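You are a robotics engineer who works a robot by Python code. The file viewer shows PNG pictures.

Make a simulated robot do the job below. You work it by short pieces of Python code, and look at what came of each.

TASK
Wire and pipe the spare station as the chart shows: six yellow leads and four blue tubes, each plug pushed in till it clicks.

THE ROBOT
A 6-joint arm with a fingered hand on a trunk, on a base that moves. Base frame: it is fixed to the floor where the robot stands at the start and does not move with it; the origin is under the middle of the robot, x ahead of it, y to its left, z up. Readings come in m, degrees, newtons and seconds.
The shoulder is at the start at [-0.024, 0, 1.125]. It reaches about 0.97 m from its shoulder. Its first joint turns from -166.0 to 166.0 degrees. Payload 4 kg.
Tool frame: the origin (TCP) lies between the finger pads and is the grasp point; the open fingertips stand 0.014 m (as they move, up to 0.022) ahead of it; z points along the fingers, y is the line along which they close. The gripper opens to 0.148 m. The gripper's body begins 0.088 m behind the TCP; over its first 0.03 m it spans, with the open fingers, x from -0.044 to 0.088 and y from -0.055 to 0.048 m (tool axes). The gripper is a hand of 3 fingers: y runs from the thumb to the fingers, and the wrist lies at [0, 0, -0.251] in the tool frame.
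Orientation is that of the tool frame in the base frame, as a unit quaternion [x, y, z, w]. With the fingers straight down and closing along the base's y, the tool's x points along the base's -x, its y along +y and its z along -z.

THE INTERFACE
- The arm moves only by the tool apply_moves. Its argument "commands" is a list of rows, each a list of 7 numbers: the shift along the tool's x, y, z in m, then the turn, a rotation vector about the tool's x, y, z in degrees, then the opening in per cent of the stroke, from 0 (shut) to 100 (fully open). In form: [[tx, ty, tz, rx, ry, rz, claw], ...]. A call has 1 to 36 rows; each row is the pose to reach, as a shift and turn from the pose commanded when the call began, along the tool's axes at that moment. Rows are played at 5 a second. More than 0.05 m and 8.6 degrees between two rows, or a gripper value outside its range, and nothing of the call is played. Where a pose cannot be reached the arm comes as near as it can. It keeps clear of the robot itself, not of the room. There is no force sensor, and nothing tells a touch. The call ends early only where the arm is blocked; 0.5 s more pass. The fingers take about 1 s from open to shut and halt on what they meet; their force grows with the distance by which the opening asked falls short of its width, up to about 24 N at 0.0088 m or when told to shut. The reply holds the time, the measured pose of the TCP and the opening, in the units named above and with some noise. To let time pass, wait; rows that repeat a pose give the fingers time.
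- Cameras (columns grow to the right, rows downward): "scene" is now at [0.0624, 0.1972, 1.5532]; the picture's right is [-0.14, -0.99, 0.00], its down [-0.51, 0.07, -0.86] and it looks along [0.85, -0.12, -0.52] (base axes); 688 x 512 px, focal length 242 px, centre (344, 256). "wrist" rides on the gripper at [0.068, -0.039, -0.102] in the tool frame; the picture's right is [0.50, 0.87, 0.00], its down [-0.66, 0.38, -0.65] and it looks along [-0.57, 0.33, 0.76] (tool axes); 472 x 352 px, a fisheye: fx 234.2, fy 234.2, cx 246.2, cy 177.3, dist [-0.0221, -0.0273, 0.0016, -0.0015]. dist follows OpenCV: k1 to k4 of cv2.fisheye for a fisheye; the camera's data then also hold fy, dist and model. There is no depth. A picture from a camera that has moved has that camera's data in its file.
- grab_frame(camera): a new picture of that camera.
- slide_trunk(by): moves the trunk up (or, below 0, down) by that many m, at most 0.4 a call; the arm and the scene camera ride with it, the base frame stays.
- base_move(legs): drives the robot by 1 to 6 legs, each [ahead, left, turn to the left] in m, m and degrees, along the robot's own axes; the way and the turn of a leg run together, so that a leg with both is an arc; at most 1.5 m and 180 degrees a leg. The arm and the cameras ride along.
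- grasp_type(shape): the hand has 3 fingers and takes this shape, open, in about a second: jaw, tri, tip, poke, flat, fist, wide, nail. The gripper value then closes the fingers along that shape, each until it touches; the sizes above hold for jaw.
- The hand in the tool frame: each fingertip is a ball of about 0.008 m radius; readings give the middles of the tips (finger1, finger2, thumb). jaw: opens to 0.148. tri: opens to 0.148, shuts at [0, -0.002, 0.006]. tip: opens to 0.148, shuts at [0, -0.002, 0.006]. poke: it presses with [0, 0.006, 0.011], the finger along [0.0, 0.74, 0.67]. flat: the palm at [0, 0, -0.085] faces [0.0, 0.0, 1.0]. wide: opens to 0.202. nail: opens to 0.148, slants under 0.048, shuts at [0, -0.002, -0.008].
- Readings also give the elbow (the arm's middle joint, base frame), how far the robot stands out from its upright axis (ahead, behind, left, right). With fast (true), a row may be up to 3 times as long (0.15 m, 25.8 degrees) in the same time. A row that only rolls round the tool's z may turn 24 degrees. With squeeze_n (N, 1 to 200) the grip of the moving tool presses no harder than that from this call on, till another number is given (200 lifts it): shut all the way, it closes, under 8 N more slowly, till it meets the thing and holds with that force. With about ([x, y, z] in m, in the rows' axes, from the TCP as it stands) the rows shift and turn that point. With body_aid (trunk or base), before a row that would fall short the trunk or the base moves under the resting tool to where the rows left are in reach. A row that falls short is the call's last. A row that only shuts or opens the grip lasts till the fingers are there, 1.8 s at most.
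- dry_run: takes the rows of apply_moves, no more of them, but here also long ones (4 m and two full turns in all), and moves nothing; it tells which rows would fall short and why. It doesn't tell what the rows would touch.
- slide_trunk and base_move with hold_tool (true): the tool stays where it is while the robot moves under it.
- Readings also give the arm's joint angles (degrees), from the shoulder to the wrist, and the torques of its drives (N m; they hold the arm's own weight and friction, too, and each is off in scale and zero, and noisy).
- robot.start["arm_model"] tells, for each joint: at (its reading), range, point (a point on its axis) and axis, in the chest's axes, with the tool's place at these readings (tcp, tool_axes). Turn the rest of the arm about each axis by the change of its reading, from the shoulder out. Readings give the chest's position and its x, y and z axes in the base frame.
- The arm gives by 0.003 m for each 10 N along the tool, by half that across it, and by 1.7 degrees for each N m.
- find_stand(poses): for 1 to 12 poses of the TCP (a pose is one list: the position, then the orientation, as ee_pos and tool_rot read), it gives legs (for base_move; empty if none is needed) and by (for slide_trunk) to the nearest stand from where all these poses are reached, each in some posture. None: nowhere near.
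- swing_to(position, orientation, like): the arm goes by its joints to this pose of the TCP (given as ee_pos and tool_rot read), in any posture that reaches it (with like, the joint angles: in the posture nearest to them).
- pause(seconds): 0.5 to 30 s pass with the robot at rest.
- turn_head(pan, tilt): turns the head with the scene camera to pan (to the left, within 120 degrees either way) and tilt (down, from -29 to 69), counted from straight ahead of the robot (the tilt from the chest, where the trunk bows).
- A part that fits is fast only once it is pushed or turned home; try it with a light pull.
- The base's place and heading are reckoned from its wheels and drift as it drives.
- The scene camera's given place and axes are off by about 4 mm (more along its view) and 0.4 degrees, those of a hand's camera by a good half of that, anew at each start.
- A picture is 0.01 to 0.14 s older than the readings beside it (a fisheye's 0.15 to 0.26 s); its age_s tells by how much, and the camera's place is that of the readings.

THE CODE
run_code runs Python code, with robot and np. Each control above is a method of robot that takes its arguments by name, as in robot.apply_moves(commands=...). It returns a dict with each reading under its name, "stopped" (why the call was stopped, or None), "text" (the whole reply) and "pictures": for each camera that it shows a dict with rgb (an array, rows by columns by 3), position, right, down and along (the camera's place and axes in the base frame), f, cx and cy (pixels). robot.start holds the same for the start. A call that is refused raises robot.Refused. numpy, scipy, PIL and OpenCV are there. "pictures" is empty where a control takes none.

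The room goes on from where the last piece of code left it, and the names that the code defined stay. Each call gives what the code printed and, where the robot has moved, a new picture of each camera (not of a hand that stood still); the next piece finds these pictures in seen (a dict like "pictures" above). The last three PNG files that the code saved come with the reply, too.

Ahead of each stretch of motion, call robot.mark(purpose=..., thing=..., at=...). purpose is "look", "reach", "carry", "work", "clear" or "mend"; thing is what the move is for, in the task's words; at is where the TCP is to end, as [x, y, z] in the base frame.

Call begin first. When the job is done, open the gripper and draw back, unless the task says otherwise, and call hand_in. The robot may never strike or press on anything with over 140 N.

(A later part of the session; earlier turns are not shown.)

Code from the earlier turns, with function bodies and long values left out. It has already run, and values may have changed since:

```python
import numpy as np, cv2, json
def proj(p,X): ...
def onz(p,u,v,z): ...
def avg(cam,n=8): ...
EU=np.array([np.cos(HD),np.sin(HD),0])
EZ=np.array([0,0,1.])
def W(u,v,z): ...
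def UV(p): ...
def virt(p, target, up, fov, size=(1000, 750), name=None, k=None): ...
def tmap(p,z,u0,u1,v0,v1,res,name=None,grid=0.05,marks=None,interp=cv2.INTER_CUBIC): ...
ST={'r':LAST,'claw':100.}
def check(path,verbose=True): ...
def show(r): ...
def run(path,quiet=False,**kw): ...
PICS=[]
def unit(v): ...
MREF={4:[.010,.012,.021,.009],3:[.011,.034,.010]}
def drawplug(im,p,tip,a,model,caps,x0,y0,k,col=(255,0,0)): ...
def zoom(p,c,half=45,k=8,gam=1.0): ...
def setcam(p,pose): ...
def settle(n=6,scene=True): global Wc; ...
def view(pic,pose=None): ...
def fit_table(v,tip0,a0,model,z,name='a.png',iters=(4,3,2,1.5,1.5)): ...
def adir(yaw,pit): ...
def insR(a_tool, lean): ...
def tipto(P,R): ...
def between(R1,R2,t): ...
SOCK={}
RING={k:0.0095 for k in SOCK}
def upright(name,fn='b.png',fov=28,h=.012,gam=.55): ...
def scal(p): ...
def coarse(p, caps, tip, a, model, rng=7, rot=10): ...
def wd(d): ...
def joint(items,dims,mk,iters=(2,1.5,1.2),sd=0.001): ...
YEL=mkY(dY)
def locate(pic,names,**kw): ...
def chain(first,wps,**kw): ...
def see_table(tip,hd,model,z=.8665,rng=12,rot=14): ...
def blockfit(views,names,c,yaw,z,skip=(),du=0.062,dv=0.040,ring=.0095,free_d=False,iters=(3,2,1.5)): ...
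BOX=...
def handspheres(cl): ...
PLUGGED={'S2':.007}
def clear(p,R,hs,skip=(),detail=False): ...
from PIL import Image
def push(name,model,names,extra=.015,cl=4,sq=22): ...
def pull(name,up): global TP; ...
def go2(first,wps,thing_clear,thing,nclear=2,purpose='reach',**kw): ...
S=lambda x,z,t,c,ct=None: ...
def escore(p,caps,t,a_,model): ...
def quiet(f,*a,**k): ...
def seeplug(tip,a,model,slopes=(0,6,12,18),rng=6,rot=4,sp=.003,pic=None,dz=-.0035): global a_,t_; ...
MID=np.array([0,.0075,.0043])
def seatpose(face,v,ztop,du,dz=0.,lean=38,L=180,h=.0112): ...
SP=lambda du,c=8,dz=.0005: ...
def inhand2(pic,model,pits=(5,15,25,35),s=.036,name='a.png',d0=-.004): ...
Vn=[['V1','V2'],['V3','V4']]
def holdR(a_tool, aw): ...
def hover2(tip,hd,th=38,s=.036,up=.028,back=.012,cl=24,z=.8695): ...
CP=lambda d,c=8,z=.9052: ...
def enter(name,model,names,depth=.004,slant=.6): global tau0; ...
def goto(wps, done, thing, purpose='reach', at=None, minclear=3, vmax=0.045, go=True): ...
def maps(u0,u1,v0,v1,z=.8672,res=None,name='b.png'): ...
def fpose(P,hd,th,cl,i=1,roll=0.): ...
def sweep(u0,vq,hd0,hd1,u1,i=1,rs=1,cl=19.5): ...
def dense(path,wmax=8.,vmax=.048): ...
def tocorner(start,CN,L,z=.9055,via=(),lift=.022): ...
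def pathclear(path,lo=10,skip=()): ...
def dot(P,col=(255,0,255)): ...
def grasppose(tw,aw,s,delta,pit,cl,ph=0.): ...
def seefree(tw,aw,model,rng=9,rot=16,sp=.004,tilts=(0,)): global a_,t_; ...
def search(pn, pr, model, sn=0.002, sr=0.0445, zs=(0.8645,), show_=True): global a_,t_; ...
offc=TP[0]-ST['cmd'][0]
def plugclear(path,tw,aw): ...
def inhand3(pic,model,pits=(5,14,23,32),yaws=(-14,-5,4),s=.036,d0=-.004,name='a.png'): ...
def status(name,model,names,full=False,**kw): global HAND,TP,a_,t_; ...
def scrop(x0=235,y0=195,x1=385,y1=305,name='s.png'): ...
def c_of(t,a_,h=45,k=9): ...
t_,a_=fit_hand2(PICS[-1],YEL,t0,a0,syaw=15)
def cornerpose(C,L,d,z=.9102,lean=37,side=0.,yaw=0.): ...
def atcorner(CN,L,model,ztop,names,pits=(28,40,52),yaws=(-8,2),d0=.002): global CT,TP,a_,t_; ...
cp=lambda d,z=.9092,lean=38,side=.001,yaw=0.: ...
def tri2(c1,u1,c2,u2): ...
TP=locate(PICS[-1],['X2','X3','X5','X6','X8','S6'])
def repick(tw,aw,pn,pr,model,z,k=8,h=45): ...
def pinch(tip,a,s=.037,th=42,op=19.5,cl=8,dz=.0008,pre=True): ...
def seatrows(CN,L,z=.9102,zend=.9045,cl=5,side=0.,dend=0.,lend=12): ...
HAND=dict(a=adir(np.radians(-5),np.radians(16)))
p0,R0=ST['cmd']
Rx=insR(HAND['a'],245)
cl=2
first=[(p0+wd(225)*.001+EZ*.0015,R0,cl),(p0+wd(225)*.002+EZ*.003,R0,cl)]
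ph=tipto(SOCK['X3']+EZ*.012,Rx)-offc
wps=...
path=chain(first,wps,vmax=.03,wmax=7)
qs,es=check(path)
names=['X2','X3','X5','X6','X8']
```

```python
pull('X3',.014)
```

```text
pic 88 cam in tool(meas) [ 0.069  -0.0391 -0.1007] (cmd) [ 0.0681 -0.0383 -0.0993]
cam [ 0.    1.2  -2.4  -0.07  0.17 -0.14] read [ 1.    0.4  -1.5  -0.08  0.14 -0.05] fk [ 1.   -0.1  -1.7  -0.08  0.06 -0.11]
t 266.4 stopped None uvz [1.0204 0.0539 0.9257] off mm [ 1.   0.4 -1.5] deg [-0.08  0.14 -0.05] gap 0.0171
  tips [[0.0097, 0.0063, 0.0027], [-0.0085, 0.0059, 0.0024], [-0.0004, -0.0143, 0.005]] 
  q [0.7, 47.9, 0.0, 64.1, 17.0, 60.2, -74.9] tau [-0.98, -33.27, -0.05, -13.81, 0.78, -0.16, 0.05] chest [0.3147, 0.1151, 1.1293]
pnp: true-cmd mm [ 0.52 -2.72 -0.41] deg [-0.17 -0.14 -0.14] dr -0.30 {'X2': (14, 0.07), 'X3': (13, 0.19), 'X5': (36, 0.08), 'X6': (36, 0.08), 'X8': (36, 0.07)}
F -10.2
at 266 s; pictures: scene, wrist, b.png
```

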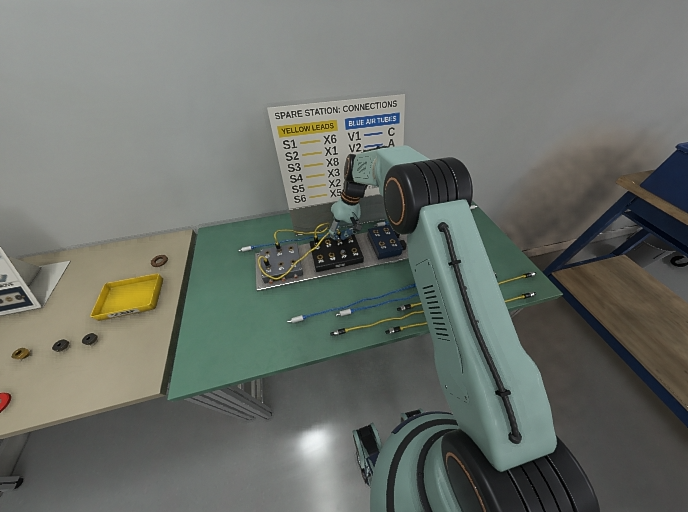

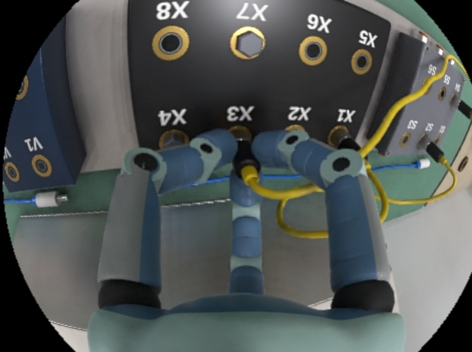

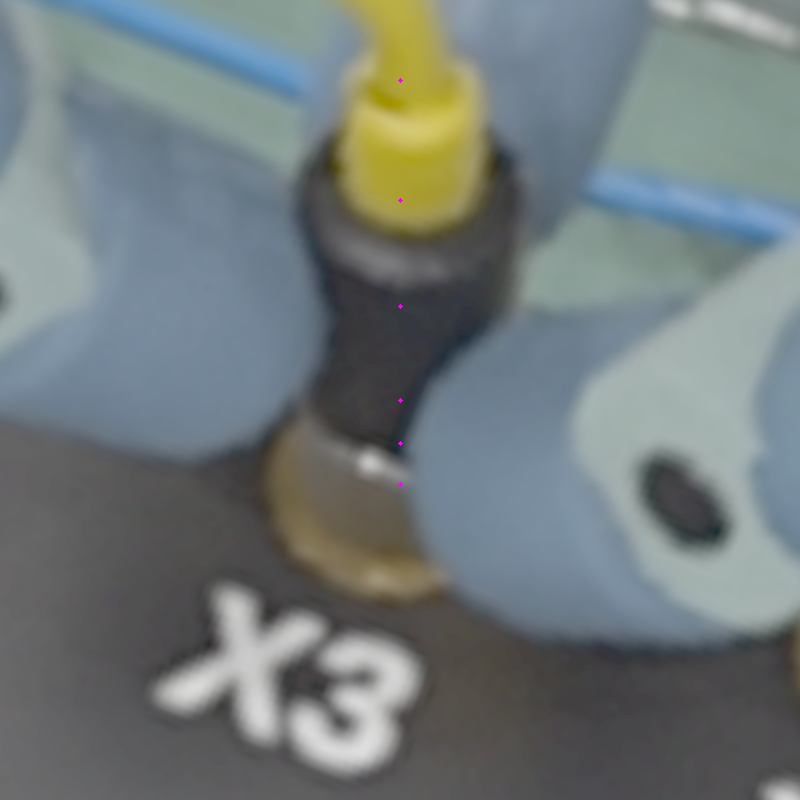

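```python
PLUGGED['X3']=.0073
S8=avg('scene',8); Sc=scal(S8)
tmap(Sc,.867,.62,1.28,-.6,.45,.0008,'a.png')
print(Vn if 'Vn' in globals() else None, RING)
for i in (44,58,66,67,77,83):
    pc=PICS[i]; print(i,np.round(UV(pc['cmd'][0]),3),np.round(UV(pc['cmd'][1][:,2]),2))
```

```text
[['V1', 'V2'], ['V3', 'V4']] {'S1': 0.0095, 'S2': 0.0095, 'S3': 0.0095, 'S4': 0.0095, 'S5': 0.0095, 'S6': 0.0095, 'X1': np.float64(0.009792120175866482), 'X2': np.float64(0.009792120175866482), 'X3': np.float64(0.009792120175866482), 'X5': np.float64(0.009792120175866482), 'X6': np.float64(0.009792120175866482), 'X8': np.float64(0.009792120175866482), 'A': np.float64(0.009061922450987109), 'B': np.float64(0.009061922450987109), 'C': np.float64(0.009061922450987109), 'D': np.float64(0.009061922450987109)}
44 [ 0.869 -0.306  0.91 ] [-0.01 -0.39 -0.92]
58 [ 0.857 -0.34   0.882] [ 0.05 -0.51 -0.86]
66 [0.871 0.076 0.918] [ 0.01 -0.37 -0.93]
67 [0.852 0.079 0.882] [-0.07 -0.64 -0.77]
77 [0.74 0.27 0.96] [ 0.3   0.3  -0.91]
83 [0.965 0.129 0.941] [-0.34 -0.05 -0.94]
at 266 s; pictures: a.png
```

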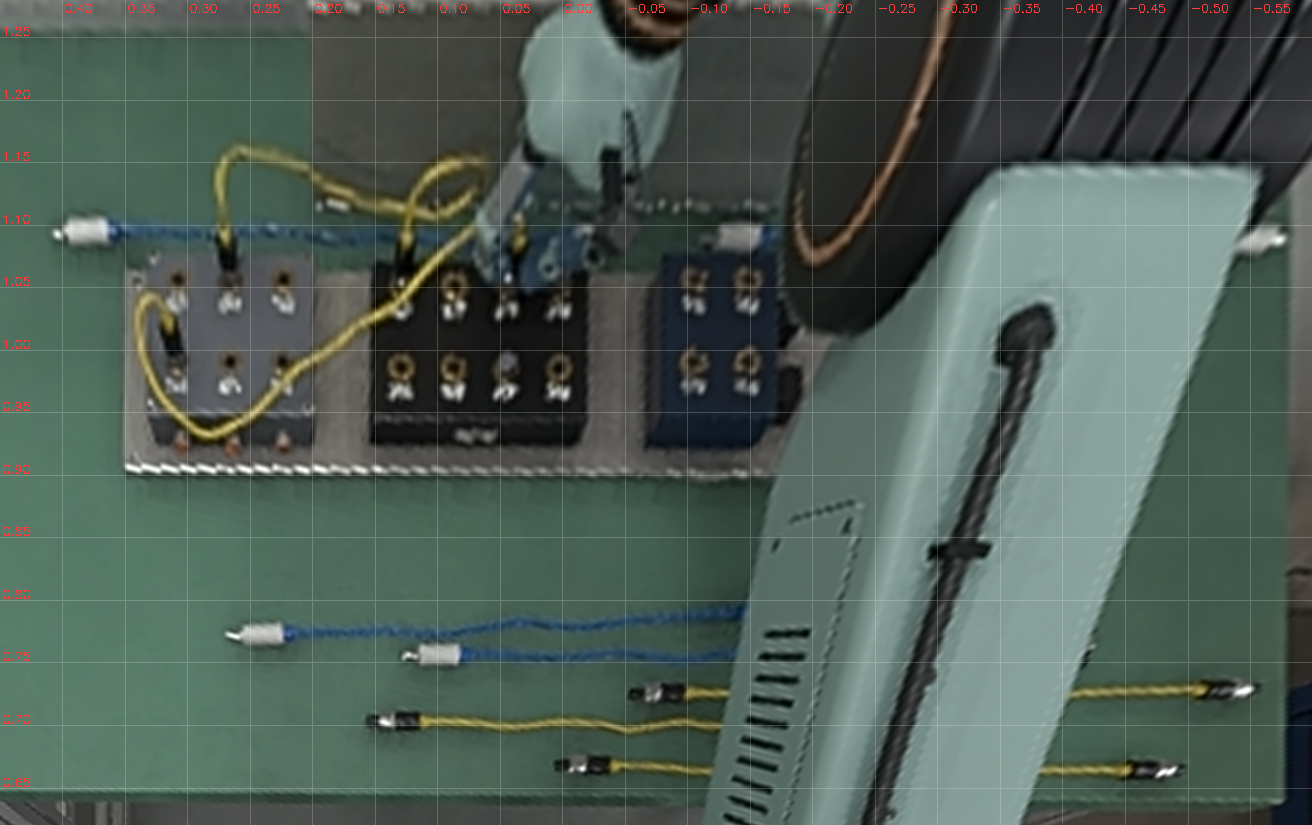

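```python
ims=[]
for i,P in [(77,W(.773,.242,.868)),(66,W(.757,.10,.868)),(67,W(.757,.10,.868)),(44,W(.793,-.167,.868)),(44,W(.762,-.311,.868)),(58,W(.762,-.311,.868))]:
    v=view(PICS[i]); u=proj(v[0],P); print(i,np.round(u),round(float(np.linalg.norm(P-v[0]['position'])),3))
    V_=virt(v[0],P,EU if abs((P-v[0]['position'])@EU)<.1 else EZ,np.degrees(.09/np.linalg.norm(P-v[0]['position'])),(450,450)); ims.append(np.clip(V_['rgb'],0,255).astype(np.uint8))
Image.fromarray(np.vstack([np.hstack(ims[:3]),np.hstack(ims[3:])])).save('a.png')
print(MREF)
```

```text
77 [189. 125.] 0.217
66 [394.  42.] 0.168
67 [379.  39.] 0.123
44 [459. 181.] 0.201
44 [346.  10.] 0.156
58 [412.  81.] 0.125
{4: [0.01, 0.012, 0.019, 0.007], 3: [0.011, 0.034, 0.01]}
at 266 s; pictures: a.png
```

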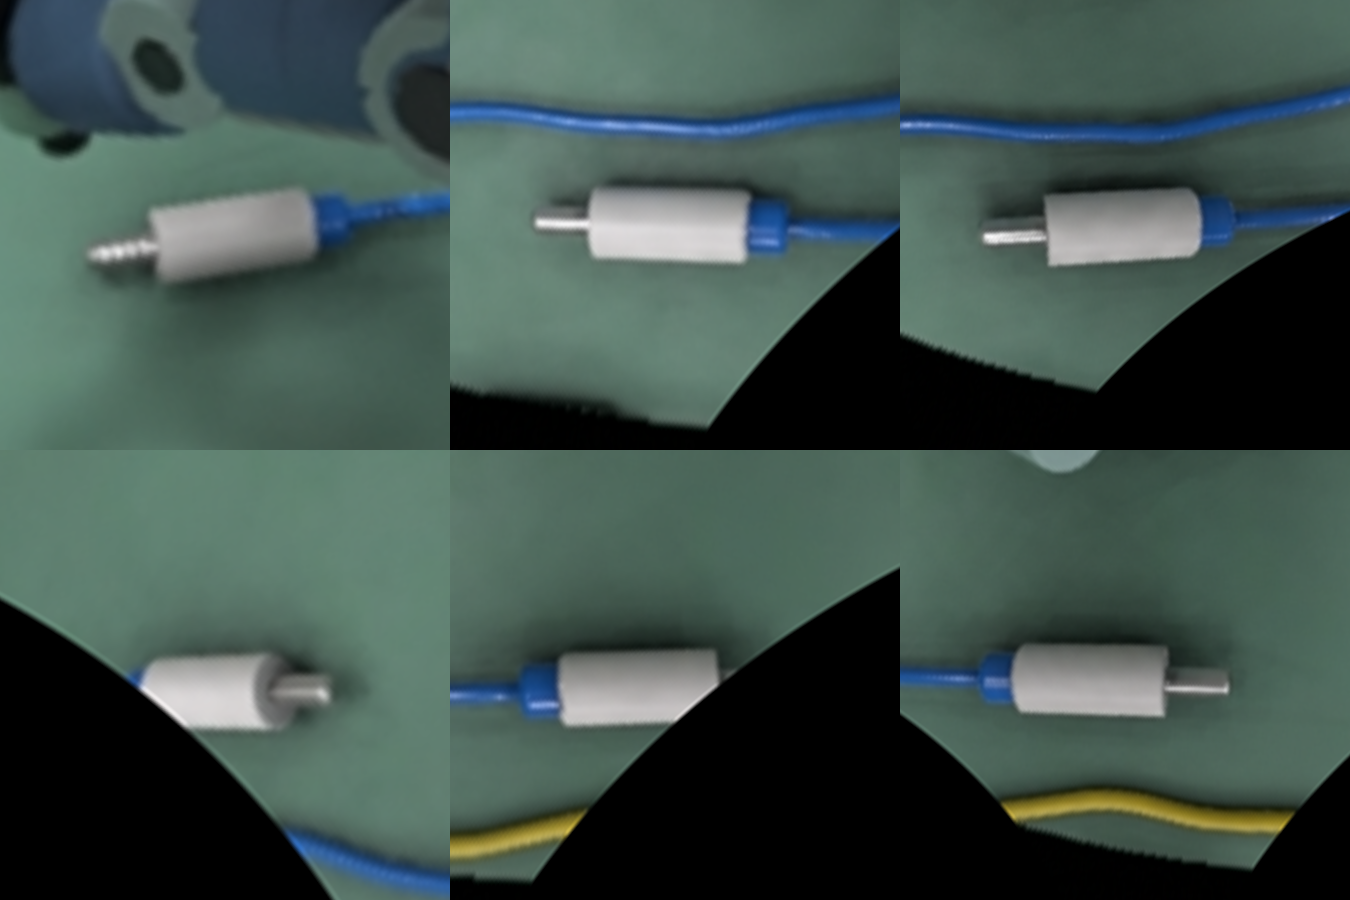

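```python
from types import SimpleNamespace as NS
mkB=lambda d:[(0,d[0],d[3]),(d[0],d[1],d[4]),(d[1],d[2],d[5])]
dB=np.array([.012,.0435,.0505,.003,.0074,.0051]); items=[]
for i,tp,hd in [(77,(.771,.268),90),(66,(.757,.125),90),(67,(.757,.125),90),(58,(.762,-.336),270)]:
    v=view(PICS[i]); v[0].pop('_f',None); t0,a0=coarse(*v,W(tp[0],tp[1],.867),wd(hd),mkB(dB),8,8)
    A=onz(v[0],*proj(v[0],t0),.867); B=onz(v[0],*proj(v[0],t0-a0*.048),.867)
    t1,a1=fit_table(v,A,unit(A-B),mkB(dB),.867,name=None,iters=(2.5,2))
    items.append(NS(i=i,t=t1,a=a1,p=v[0],caps=v[1],kind='t',z=.867))
dB=joint(items,dB,mkB); BLU=mkB(dB)
ims=[]
for it in items:
    im,xa,ya=zoom(it.p,proj(it.p,it.t-it.a*.025),45,6); drawplug(im,it.p,it.t,it.a,BLU,it.caps,xa,ya,6); ims.append(cv2.resize(im,(540,540)))
Image.fromarray(np.vstack([np.hstack(ims[:2]),np.hstack(ims[2:])])).save('a.png')
ims=[]
for i in (82,85,88):
    ps=quiet(locate,PICS[i],['X2','X3','X5','X6','X8']); PICS[i]['TP']=ps
    ims.append(tmap(setcam(PICS[i]['W'],ps),.9035,.90,1.07,-.20,-.04,.0004,None,grid=.02))
Image.fromarray(np.clip(np.hstack(ims),0,255).astype(np.uint8)).save('b.png')
```

```text
tip [0.7698 0.2686 0.867 ] dir 92.9 n 116 res 0.21
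tip [0.7565 0.1287 0.867 ] dir 90.7 n 117 res 0.24
tip [0.7563 0.1284 0.867 ] dir 90.6 n 116 res 0.15
tip [ 0.761 -0.332  0.867] dir -89.3 n 111 res 0.17
dims [12.79 43.73 51.45  2.44  7.34  5.28]
77 t n 107 prior [0.1 0. ] med 0.28  
66 t n 117 prior [0.2 0.1] med 0.30  
67 t n 115 prior [-0.2 -0.2] med 0.25  
58 t n 112 prior [0.2 0.1] med 0.24
at 266 s; pictures: a.png, b.png
```

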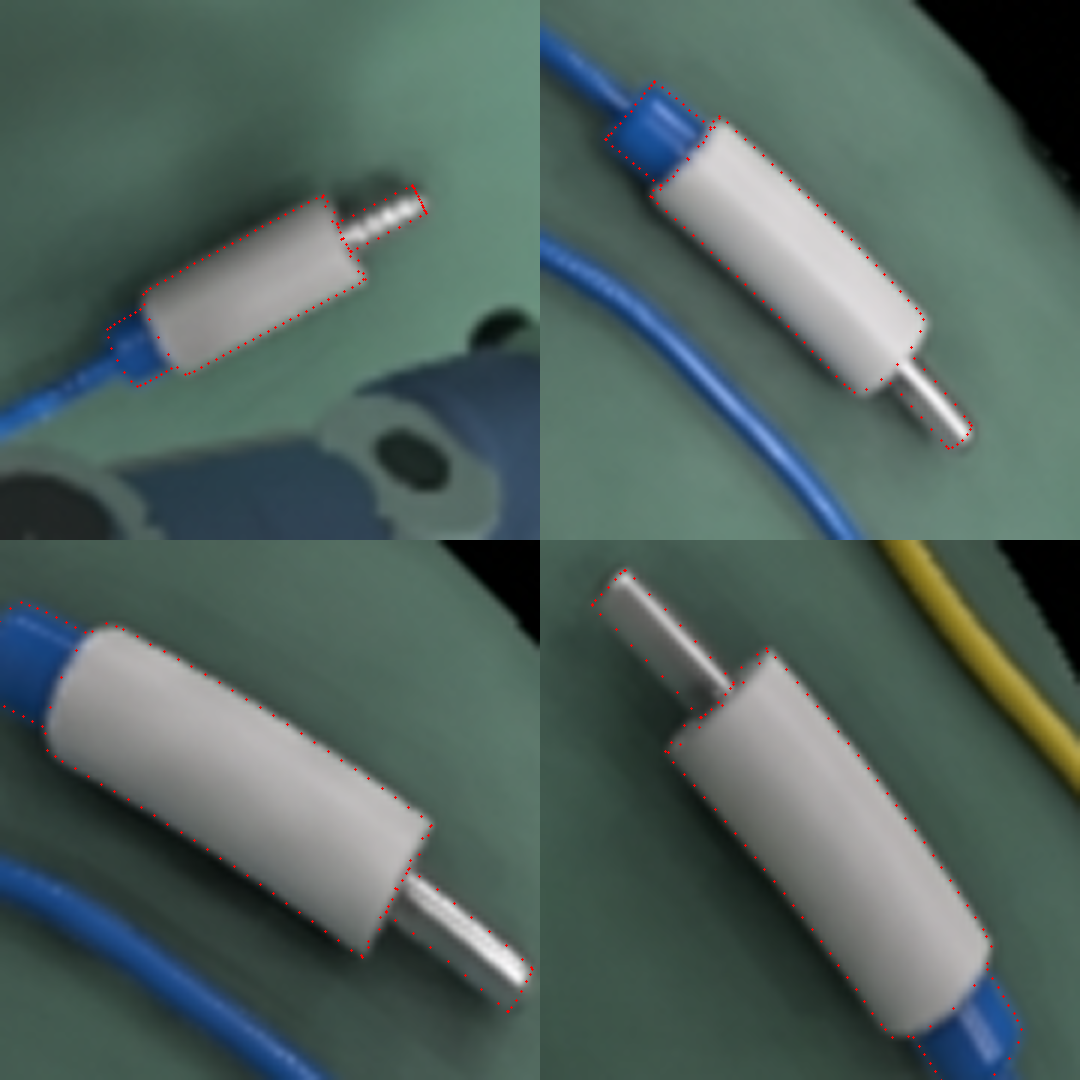

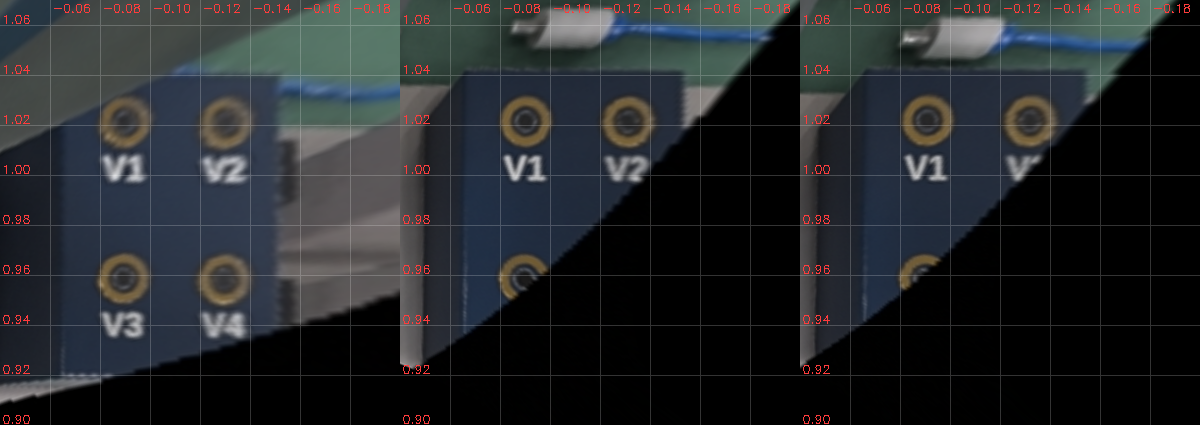

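```python
PICS[83]['TP']=quiet(locate,PICS[83],['X2','X5','X6','X8','S6'])
vs=[view(PICS[i],PICS[i]['TP']) for i in (82,83,85,88)]
for v in vs: v[0].pop('_f',None)
x=blockfit(vs,Vn,(.990,-.1095),-.008,.905,ring=.0095)
print({k:np.round(UV(SOCK[k]),4) for k in ['V1','V2','V3','V4']})
ims=[tmap(v[0],x[2],.89,1.07,-.20,-.04,.0003,None,grid=.02,marks=[UV(SOCK[k]) for k in ['V1','V2','V3','V4']]) for v in vs[:2]]
ims.append(tmap(view(PICS[44])[0],x[2],.89,1.07,-.20,-.04,.0003,None,grid=.02))
Image.fromarray(np.clip(np.hstack(ims),0,255).astype(np.uint8)).save('b.png')
tmap(view(PICS[44])[0],.9046,.88,1.08,-.36,-.10,.0003,'a.png',grid=.02,marks=[UV(SOCK[k]) for k in 'ABCD']);
```

```text
centre [ 0.9898 -0.1096  0.9038] yaw -0.0163 ring 9.88 du,dv [62.02 40.  ] n 300 med 0.77
{'V1': array([ 1.0211, -0.0901,  0.9038]), 'V2': array([ 1.0205, -0.1301,  0.9038]), 'V3': array([ 0.9591, -0.0891,  0.9038]), 'V4': array([ 0.9585, -0.1291,  0.9038])}
at 266 s; pictures: b.png, a.png
```

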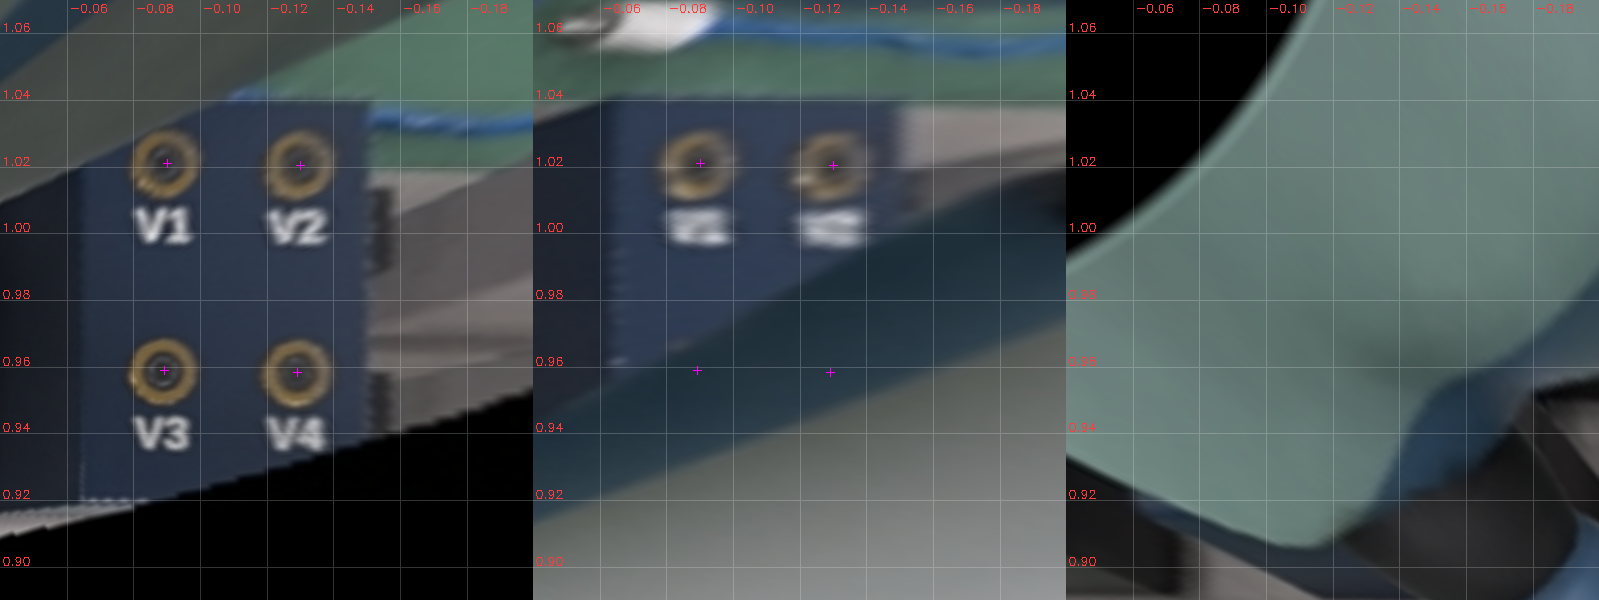

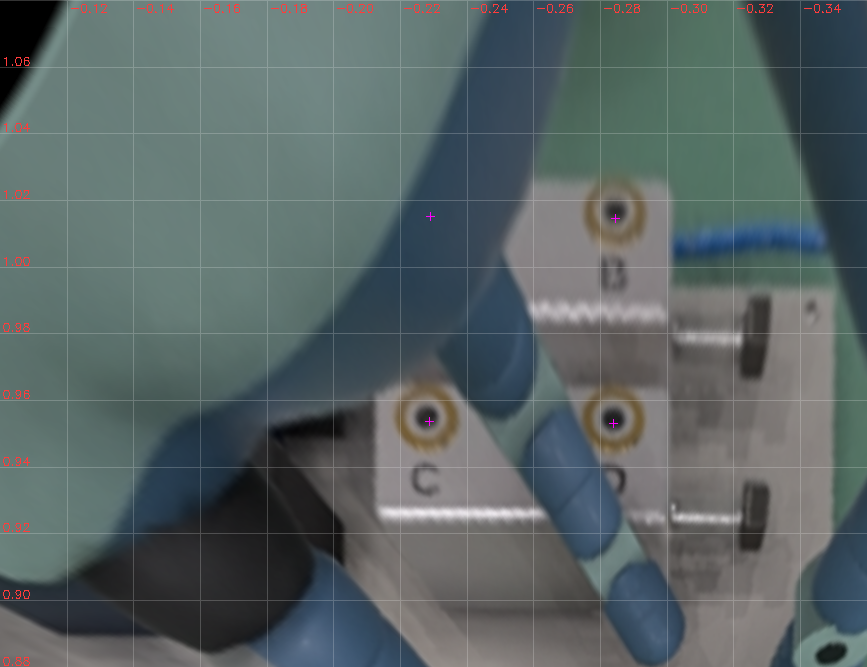

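```python
BOX['V']=(.9195,1.042,-.151,-.0645,.85,.9035)
def leave(open_=22,back=.06):
    p0,R0=ST['cmd']; p1=p0+EZ*.001
    return [(p0-EZ*.002,R0,12),(p1,R0,open_)],(p1-R0[:,2]*back*.6+EZ*back*.4,R0,open_+2)
hv=hover2((.7698,.2686),93,th=40,s=.039)
p0,R0=ST['cmd']
wps=[(W(1.0,.06,1.04),between(R0,hv[1],.08),24),(W(.86,.16,1.02),between(R0,hv[1],.6),24),(hv[0]+EZ*.03,hv[1],24),hv]
goto(wps,'lead S4-X3','left plug of the tube for V2-A',go=False)
```

```text
rows 26 max err 0.0 end q [ -8.  29. 121.  69.  42.  35.] min [ -8.  25.  62.  16.  42. -75.] max [  1.  48. 121.  69.  74.  39.] max step [1. 3. 4. 5. 5. 9.]
clear [(0.6, 'X3', 'f2'), (5.9, 'capX4', 'f2'), (10.8, 'X3', 'f2'), (25.6, 'X3', 'f2')] (26.6, 'table', 'f0')
at 266 s; pictures: none, as the robot has not moved
```

```python
goto(wps,'lead S4-X3','left plug of the tube for V2-A')
tw,aw=see_table((.7698,.2686),93,BLU,z=.867); scrop(name='c.png')
```

```text
rows 26 max err 0.0 end q [ -8.  29. 121.  69.  42.  35.] min [ -8.  25.  62.  16.  42. -75.] max [  1.  48. 121.  69.  74.  39.] max step [1. 3. 4. 5. 5. 9.]
clear [(0.6, 'X3', 'f2'), (5.9, 'capX4', 'f2'), (10.8, 'X3', 'f2'), (25.6, 'X3', 'f2')] (26.6, 'table', 'f0')
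pic 89 cam in tool(meas) [ 0.069  -0.039  -0.1014] (cmd) [ 0.0674 -0.0398 -0.1004]
cam [-0.5   1.   -0.8   0.01 -0.13  0.25] read [-1.5   1.3  -0.3   0.11 -0.1   0.08] fk [ 0.1   0.9   0.1   0.01 -0.13  0.2 ]
t 272.9 stopped None uvz [0.7708 0.2224 0.9074] off mm [-1.5  1.3 -0.3] deg [ 0.11 -0.1   0.08] gap 0.0368
  tips [[0.0234, 0.0125, 0.0066], [-0.0215, 0.0137, 0.0064], [0.0001, -0.0258, 0.0057]] 
  q [-8.5, 28.9, 0.0, 120.9, 68.5, 42.2, 34.5] tau [-0.57, -19.09, -0.23, -5.29, 0.24, 0.8, 0.01] chest [0.3141, 0.115, 1.1293]
tip [0.7688 0.2702 0.867 ] dir 92.6 n 81 res 0.25
at 273 s; pictures: scene, wrist, a.png, c.png
```

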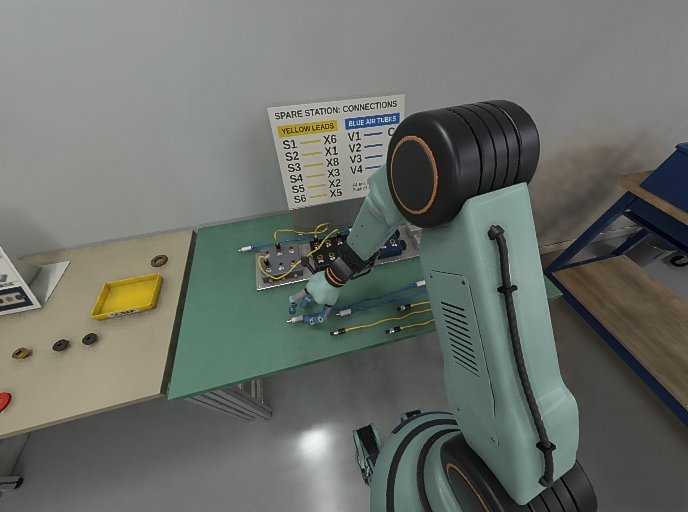

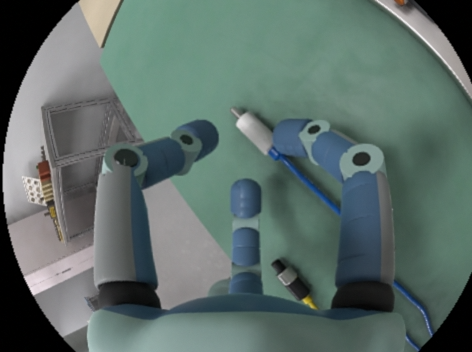

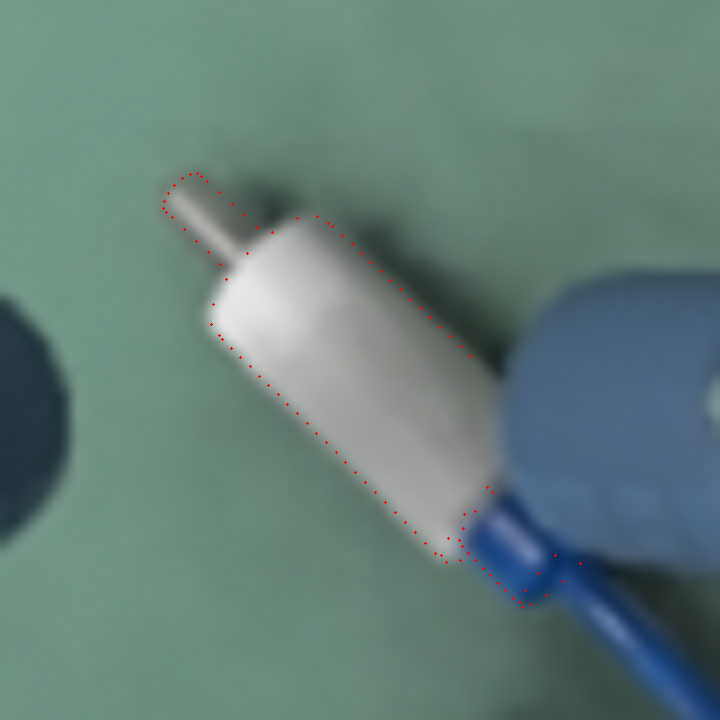

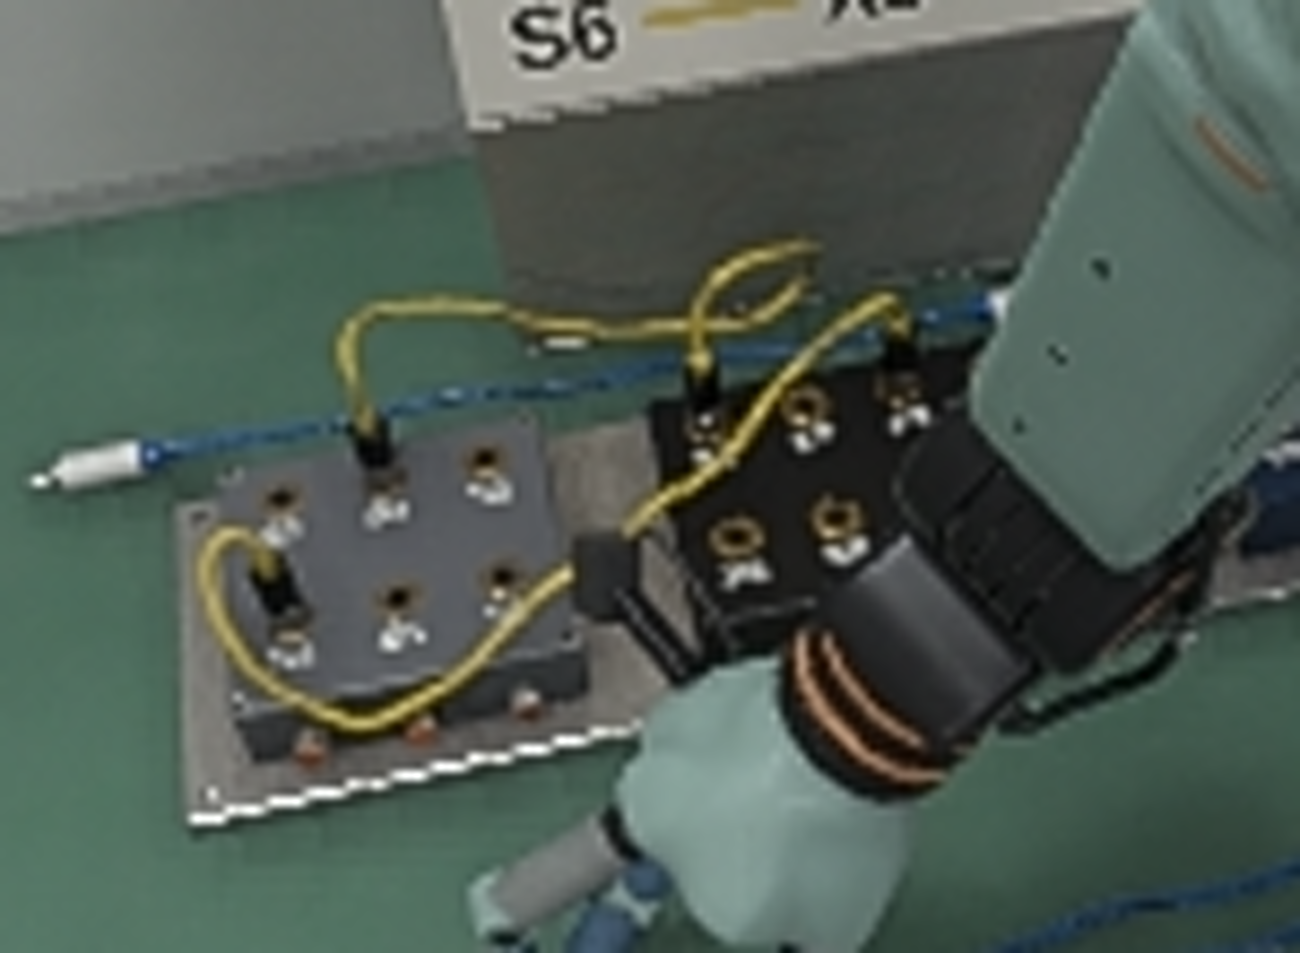

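```python
def seatplan(tw,aw,CN,L,model,via,th=38,dz=0.,lift=.03,s=None,**kw):
    blue=model is BLU; s=s or (.039 if blue else .037); e=.002 if blue else 0.
    down,grip=pinch(tw,aw,s=s,th=th); pre,touch,slip=seatrows(CN,L,z=.9102+e+dz,zend=.9045+e+dz,**kw)
    pz,Rz,c=grip; Rs=pre[0][1]; n=len(via)
    wps=[(pz+EZ*lift,Rz,8)]+[(W(*v[:3]),between(Rz,Rs,v[3]),8) for v in via]+[(pre[0][0]+EZ*.016+wd(L)*.012,between(Rz,Rs,.93),8)]+pre
    carry=chain([grip],wps,vmax=.04,wmax=8,smooth=.014)+touch
    qs,es=check(down+carry+slip); cs=pathclear(down+carry+slip,lo=10.5); n=len(down)
    print('down',cs[:n+1]); print('carry',min(cs[n+2:-len(slip)-3])); print('slip',cs[-len(slip):])
    assert es.max()<.002
    return down,carry,slip
def seatrun(pl,thing,CN,L,model,ztop,names,purpose='reach'):
    down,carry,slip=pl
    robot.mark(purpose=purpose,thing=thing,at=[float(x) for x in carry[0][0]]); r0=run(down,quiet=True,squeeze_n=1)
    robot.mark(purpose="carry",thing=thing+", seating it in the fingers on the way",at=[float(x) for x in slip[-1][0]])
    r1=run(carry,quiet=True,squeeze_n=5); r2=run(slip,quiet=True,squeeze_n=2); settle(4,True)
    for r in (r0,r1,r2): print(r['time_s'],r['fingertips'],r['joint torques'])
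    show(ST['r']); atcorner(CN,L,model,ztop,names,pits=(5,15,25,35),yaws=(-6,3),d0=-.007)
CV=(.9195,-.0625)
pl=seatplan(tw,aw,CV,135,BLU,[(.80,.17,.95,.25),(.85,.04,.96,.65)])
```

```text
rows 29 max err 0.0 end q [  2.  31. 102. -15.  32.  55.] min [-12.  17. 102. -97.  24.  32.] max [  2.  32. 121.  73.  39. 144.] max step [ 2.  4.  3. 19.  4. 15.]
down [(15.2, 'table', 'f0'), (5.1, 'table', 'f0'), (1.6, 'table', 'f0'), (-1.0, 'table', 'f0'), (0.2, 'table', 'f0')]
carry (23.2, 'plate', 'f2')
slip [(8.2, 'V', 'f1'), (6.4, 'V', 'f1'), (4.4, 'V', 'f1'), (3.0, 'V', 'f1'), (2.7, 'V', 'f1'), (2.3, 'V', 'f1'), (2.0, 'V', 'f1'), (1.6, 'V', 'f1')]
at 273 s; pictures: none, as the robot has not moved
```

```python
VN=['V1','V2','V3','V4','X8']
seatrun(pl,'left plug of the tube for V2-A',CV,135,BLU,.9035,VN)
```

```text
pic 90 cam in tool(meas) [ 0.0697 -0.0384 -0.1031] (cmd) [ 0.0695 -0.0397 -0.1025]
cam [ 0.5   1.4   0.7  -0.1   0.12  0.04] read [-1.4   0.6  -0.7  -0.05  0.25 -0.01] fk [-1.2  -0.8   0.2  -0.08  0.26  0.02]
274.2 [[0.0166, 0.0101, 0.0049], [-0.0172, 0.0096, 0.0046], [0.0005, -0.0206, 0.0061]] [-0.15, -17.56, -0.01, -4.35, 0.26, 0.49, -0.01]
278.9 [[0.0143, 0.0048, 0.0044], [-0.0122, 0.005, 0.0035], [-0.0006, -0.0136, 0.004]] [2.02, -19.61, -0.43, -6.64, -0.29, 1.77, 0.17]
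281.1 [[0.0127, 0.0069, 0.0055], [-0.0152, 0.0064, 0.0052], [-0.0001, -0.0182, 0.0056]] [1.45, -21.43, -0.11, -9.45, -0.2, -0.81, -0.02]
t 281.6 stopped None uvz [ 0.9123 -0.0561  0.9084] off mm [-1.4  0.6 -0.7] deg [-0.05  0.25 -0.01] gap 0.0183
  tips [[0.0127, 0.0069, 0.0055], [-0.0152, 0.0064, 0.0052], [-0.0001, -0.0182, 0.0056]] 
  q [2.0, 30.9, 0.0, 101.5, -15.0, 32.3, 55.0] tau [1.03, -22.53, 0.1, -9.62, -0.24, -0.87, 0.07] chest [0.3133, 0.1133, 1.1294]
[5.5, 5.18, 5.17, 5.07, 4.71]
in hand: tip [  1.4 -10.9  37.5] yaw,pitch [ 2.4 14.5] pinch s 35.6 side 0.9 delta -9.0 n 90 res 0.22
pnp: true-cmd mm [ 2.55 -0.61  2.1 ] deg [ 0.43 -0.02  0.09] dr 0.04 {'V1': (36, 0.13), 'V2': (13, 0.16), 'V4': (19, 0.46), 'X8': (25, 0.09)}
tip [ 0.9151 -0.0552  0.8705] dir [-0.    0.07 -1.  ] apex at s 33.4, axis out 6.7 side -0.4 nut side -1.6 out 7.8
at 282 s; pictures: scene, wrist, a.png, b.png
```

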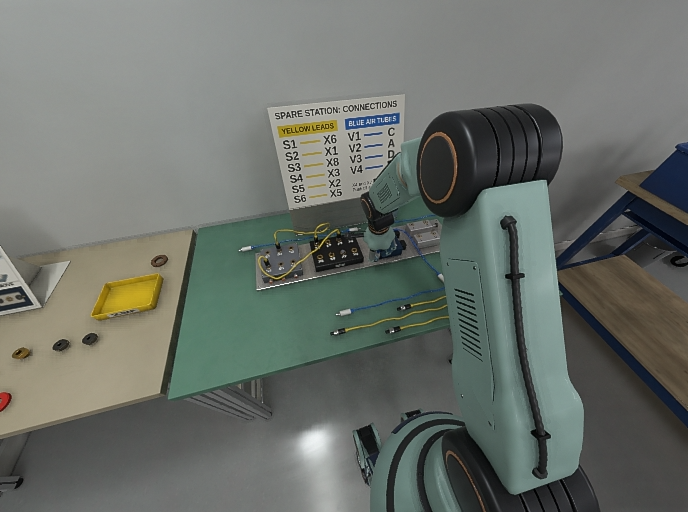

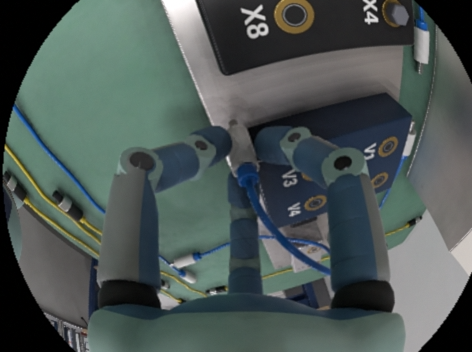

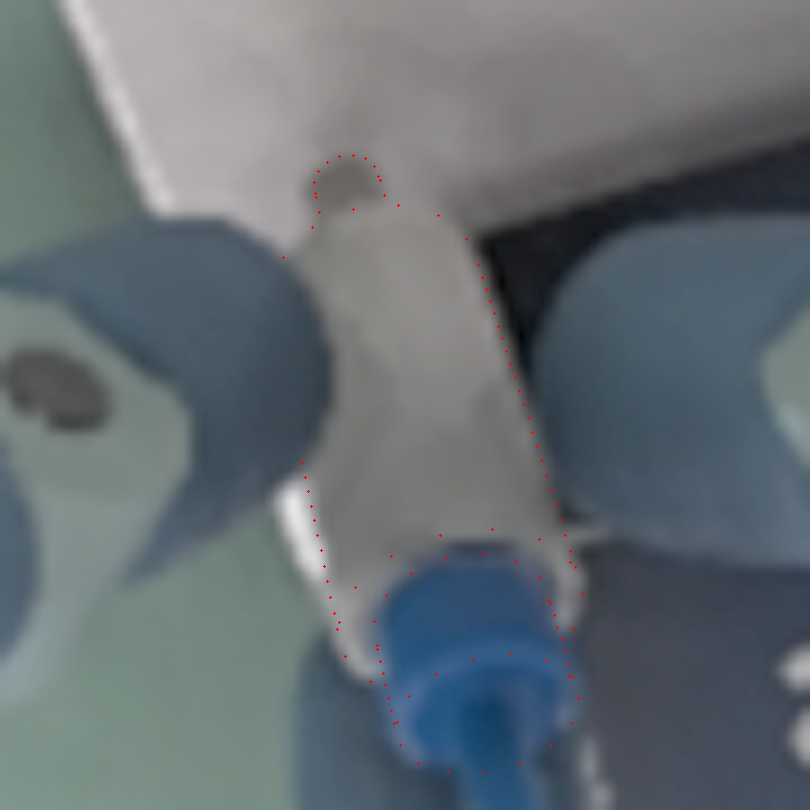

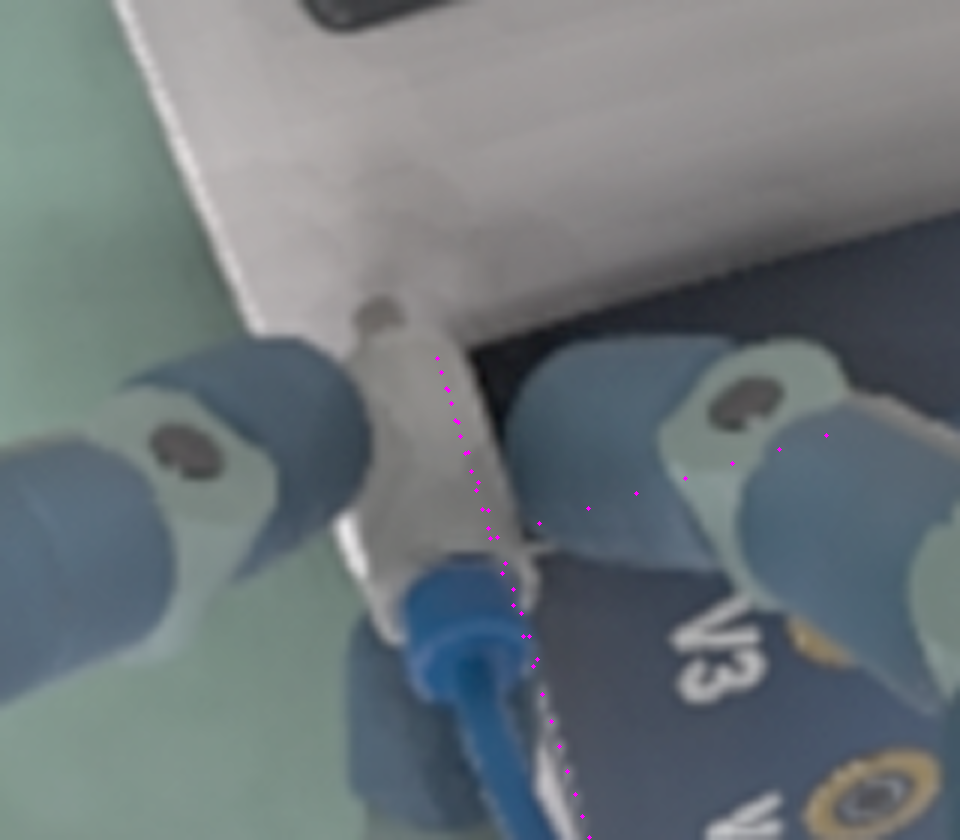

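```python
def hoverplan(name,L,Lc,via=(),cl=2,h=.012,off=None,vmax=.03,lift=.045):
    global HAND
    a=adir(np.arcsin(a_[0])*.8,max(np.arctan2(-a_[1],a_[2])-np.radians(3),0)); s=(t_-MID)@a_
    HAND=dict(a=a,tip=np.array([0,0,.0045])+a*(s-.001))
    p0,R0=ST['cmd']; Rx=insR(a,L); off=(TP[0]-p0) if off is None else off
    first=[(p0+wd(Lc)*.001+EZ*.0015,R0,cl),(p0+wd(Lc)*.002+EZ*.003,R0,cl)]
    ph=tipto(SOCK[name]+EZ*h,Rx)-off
    wps=[(p0+wd(Lc)*.006+EZ*lift,R0,cl)]+[(W(*v[:3]),between(R0,Rx,v[3]),cl) for v in via]+[(ph+EZ*.018,Rx,cl),(ph,Rx,cl)]
    path=chain(first,wps,vmax=vmax,wmax=8,smooth=.02); qs,es=check(path); cs=pathclear(path); print('clear',min(cs[4:]),'hover',cs[-1],'seated',clear(ph+off-EZ*(h+.012),Rx,handspheres(10),detail=True))
    print('nose',[np.round(UV(p+R@HAND['tip']),3).tolist() for p,R,c in path[2::2]])
    assert es.max()<.002
    return path
def hoverrun(path,name,model,nm,thing):
    global names
    names=nm
    robot.mark(purpose="carry",thing=thing,at=[float(x) for x in path[-1][0]])
    run(path,quiet=True,squeeze_n=15); settle(4,True); show(ST['r'])
    status(name,model,names,full=True,pits=(2,12,22),yaws=(-8,0,8),d0=-.007); upright(name)
path=hoverplan('V2',135,135,via=[(.93,-.075,.975,.3)])
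hoverrun(path,'V2',BLU,['V1','V2','V3','V4','X8'],'left plug of the tube for V2-A'); scrop(300,190,460,330,name='c.png')
```

```text
rows 11 max err 0.0 end q [ 8. 43. 69. -9. 53. 42.] min [  2.  26.  69. -15.  32.  42.] max [  8.  43. 102.  -9.  54.  55.] max step [2. 4. 7. 1. 4. 3.]
clear (34.1, 'V', 'f2') hover (34.1, 'V', 'f2') seated [(12.2, 'V', 'f2'), (43.7, 'plate', 'f2'), (46.4, 'chart', 'f0'), (50.2, 'stand', 'f0')]
nose [[0.913, -0.055, 0.883], [0.923, -0.066, 0.926], [0.965, -0.097, 0.934], [1.008, -0.123, 0.931], [1.018, -0.13, 0.914]]
pic 91 cam in tool(meas) [ 0.0675 -0.0402 -0.1007] (cmd) [ 0.0681 -0.0404 -0.1008]
cam [-0.3   0.6  -1.   -0.13  0.06  0.26] read [ 0.4   0.3   0.3  -0.18  0.03  0.13] fk [-1.   -1.1   0.8  -0.22  0.11  0.15]
t 285.4 stopped None uvz [ 1.0178 -0.1285  0.9542] off mm [0.4 0.3 0.3] deg [-0.18  0.03  0.13] gap 0.0175
  tips [[0.0111, 0.0054, 0.0032], [-0.0099, 0.0047, 0.0025], [0.0, -0.0154, 0.0044]] 
  q [7.9, 42.4, 0.0, 69.6, -9.6, 52.9, 42.4] tau [0.49, -25.99, 0.16, -9.51, -0.07, -0.24, 0.07] chest [0.3135, 0.1132, 1.1294]
pnp: true-cmd mm [ 4.16 -1.99  0.76] deg [-0.2  -0.18 -0.26] dr -0.24 {'V1': (36, 0.08), 'V2': (34, 0.1), 'V3': (36, 0.08), 'V4': (22, 0.19)}
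[4.9, 4.89, 4.52, 4.47, 4.46]
in hand: tip [ 2.4 -6.8 35.3] yaw,pitch [2.2 7.4] pinch s 33.8 side 0.2 delta -7.6 n 71 res 0.24
tip-socket mm [ 2.19 -1.5  13.02] dir [ 0.057 -0.051 -0.997]
at 285 s; pictures: scene, wrist, a.png, b.png, c.png
```

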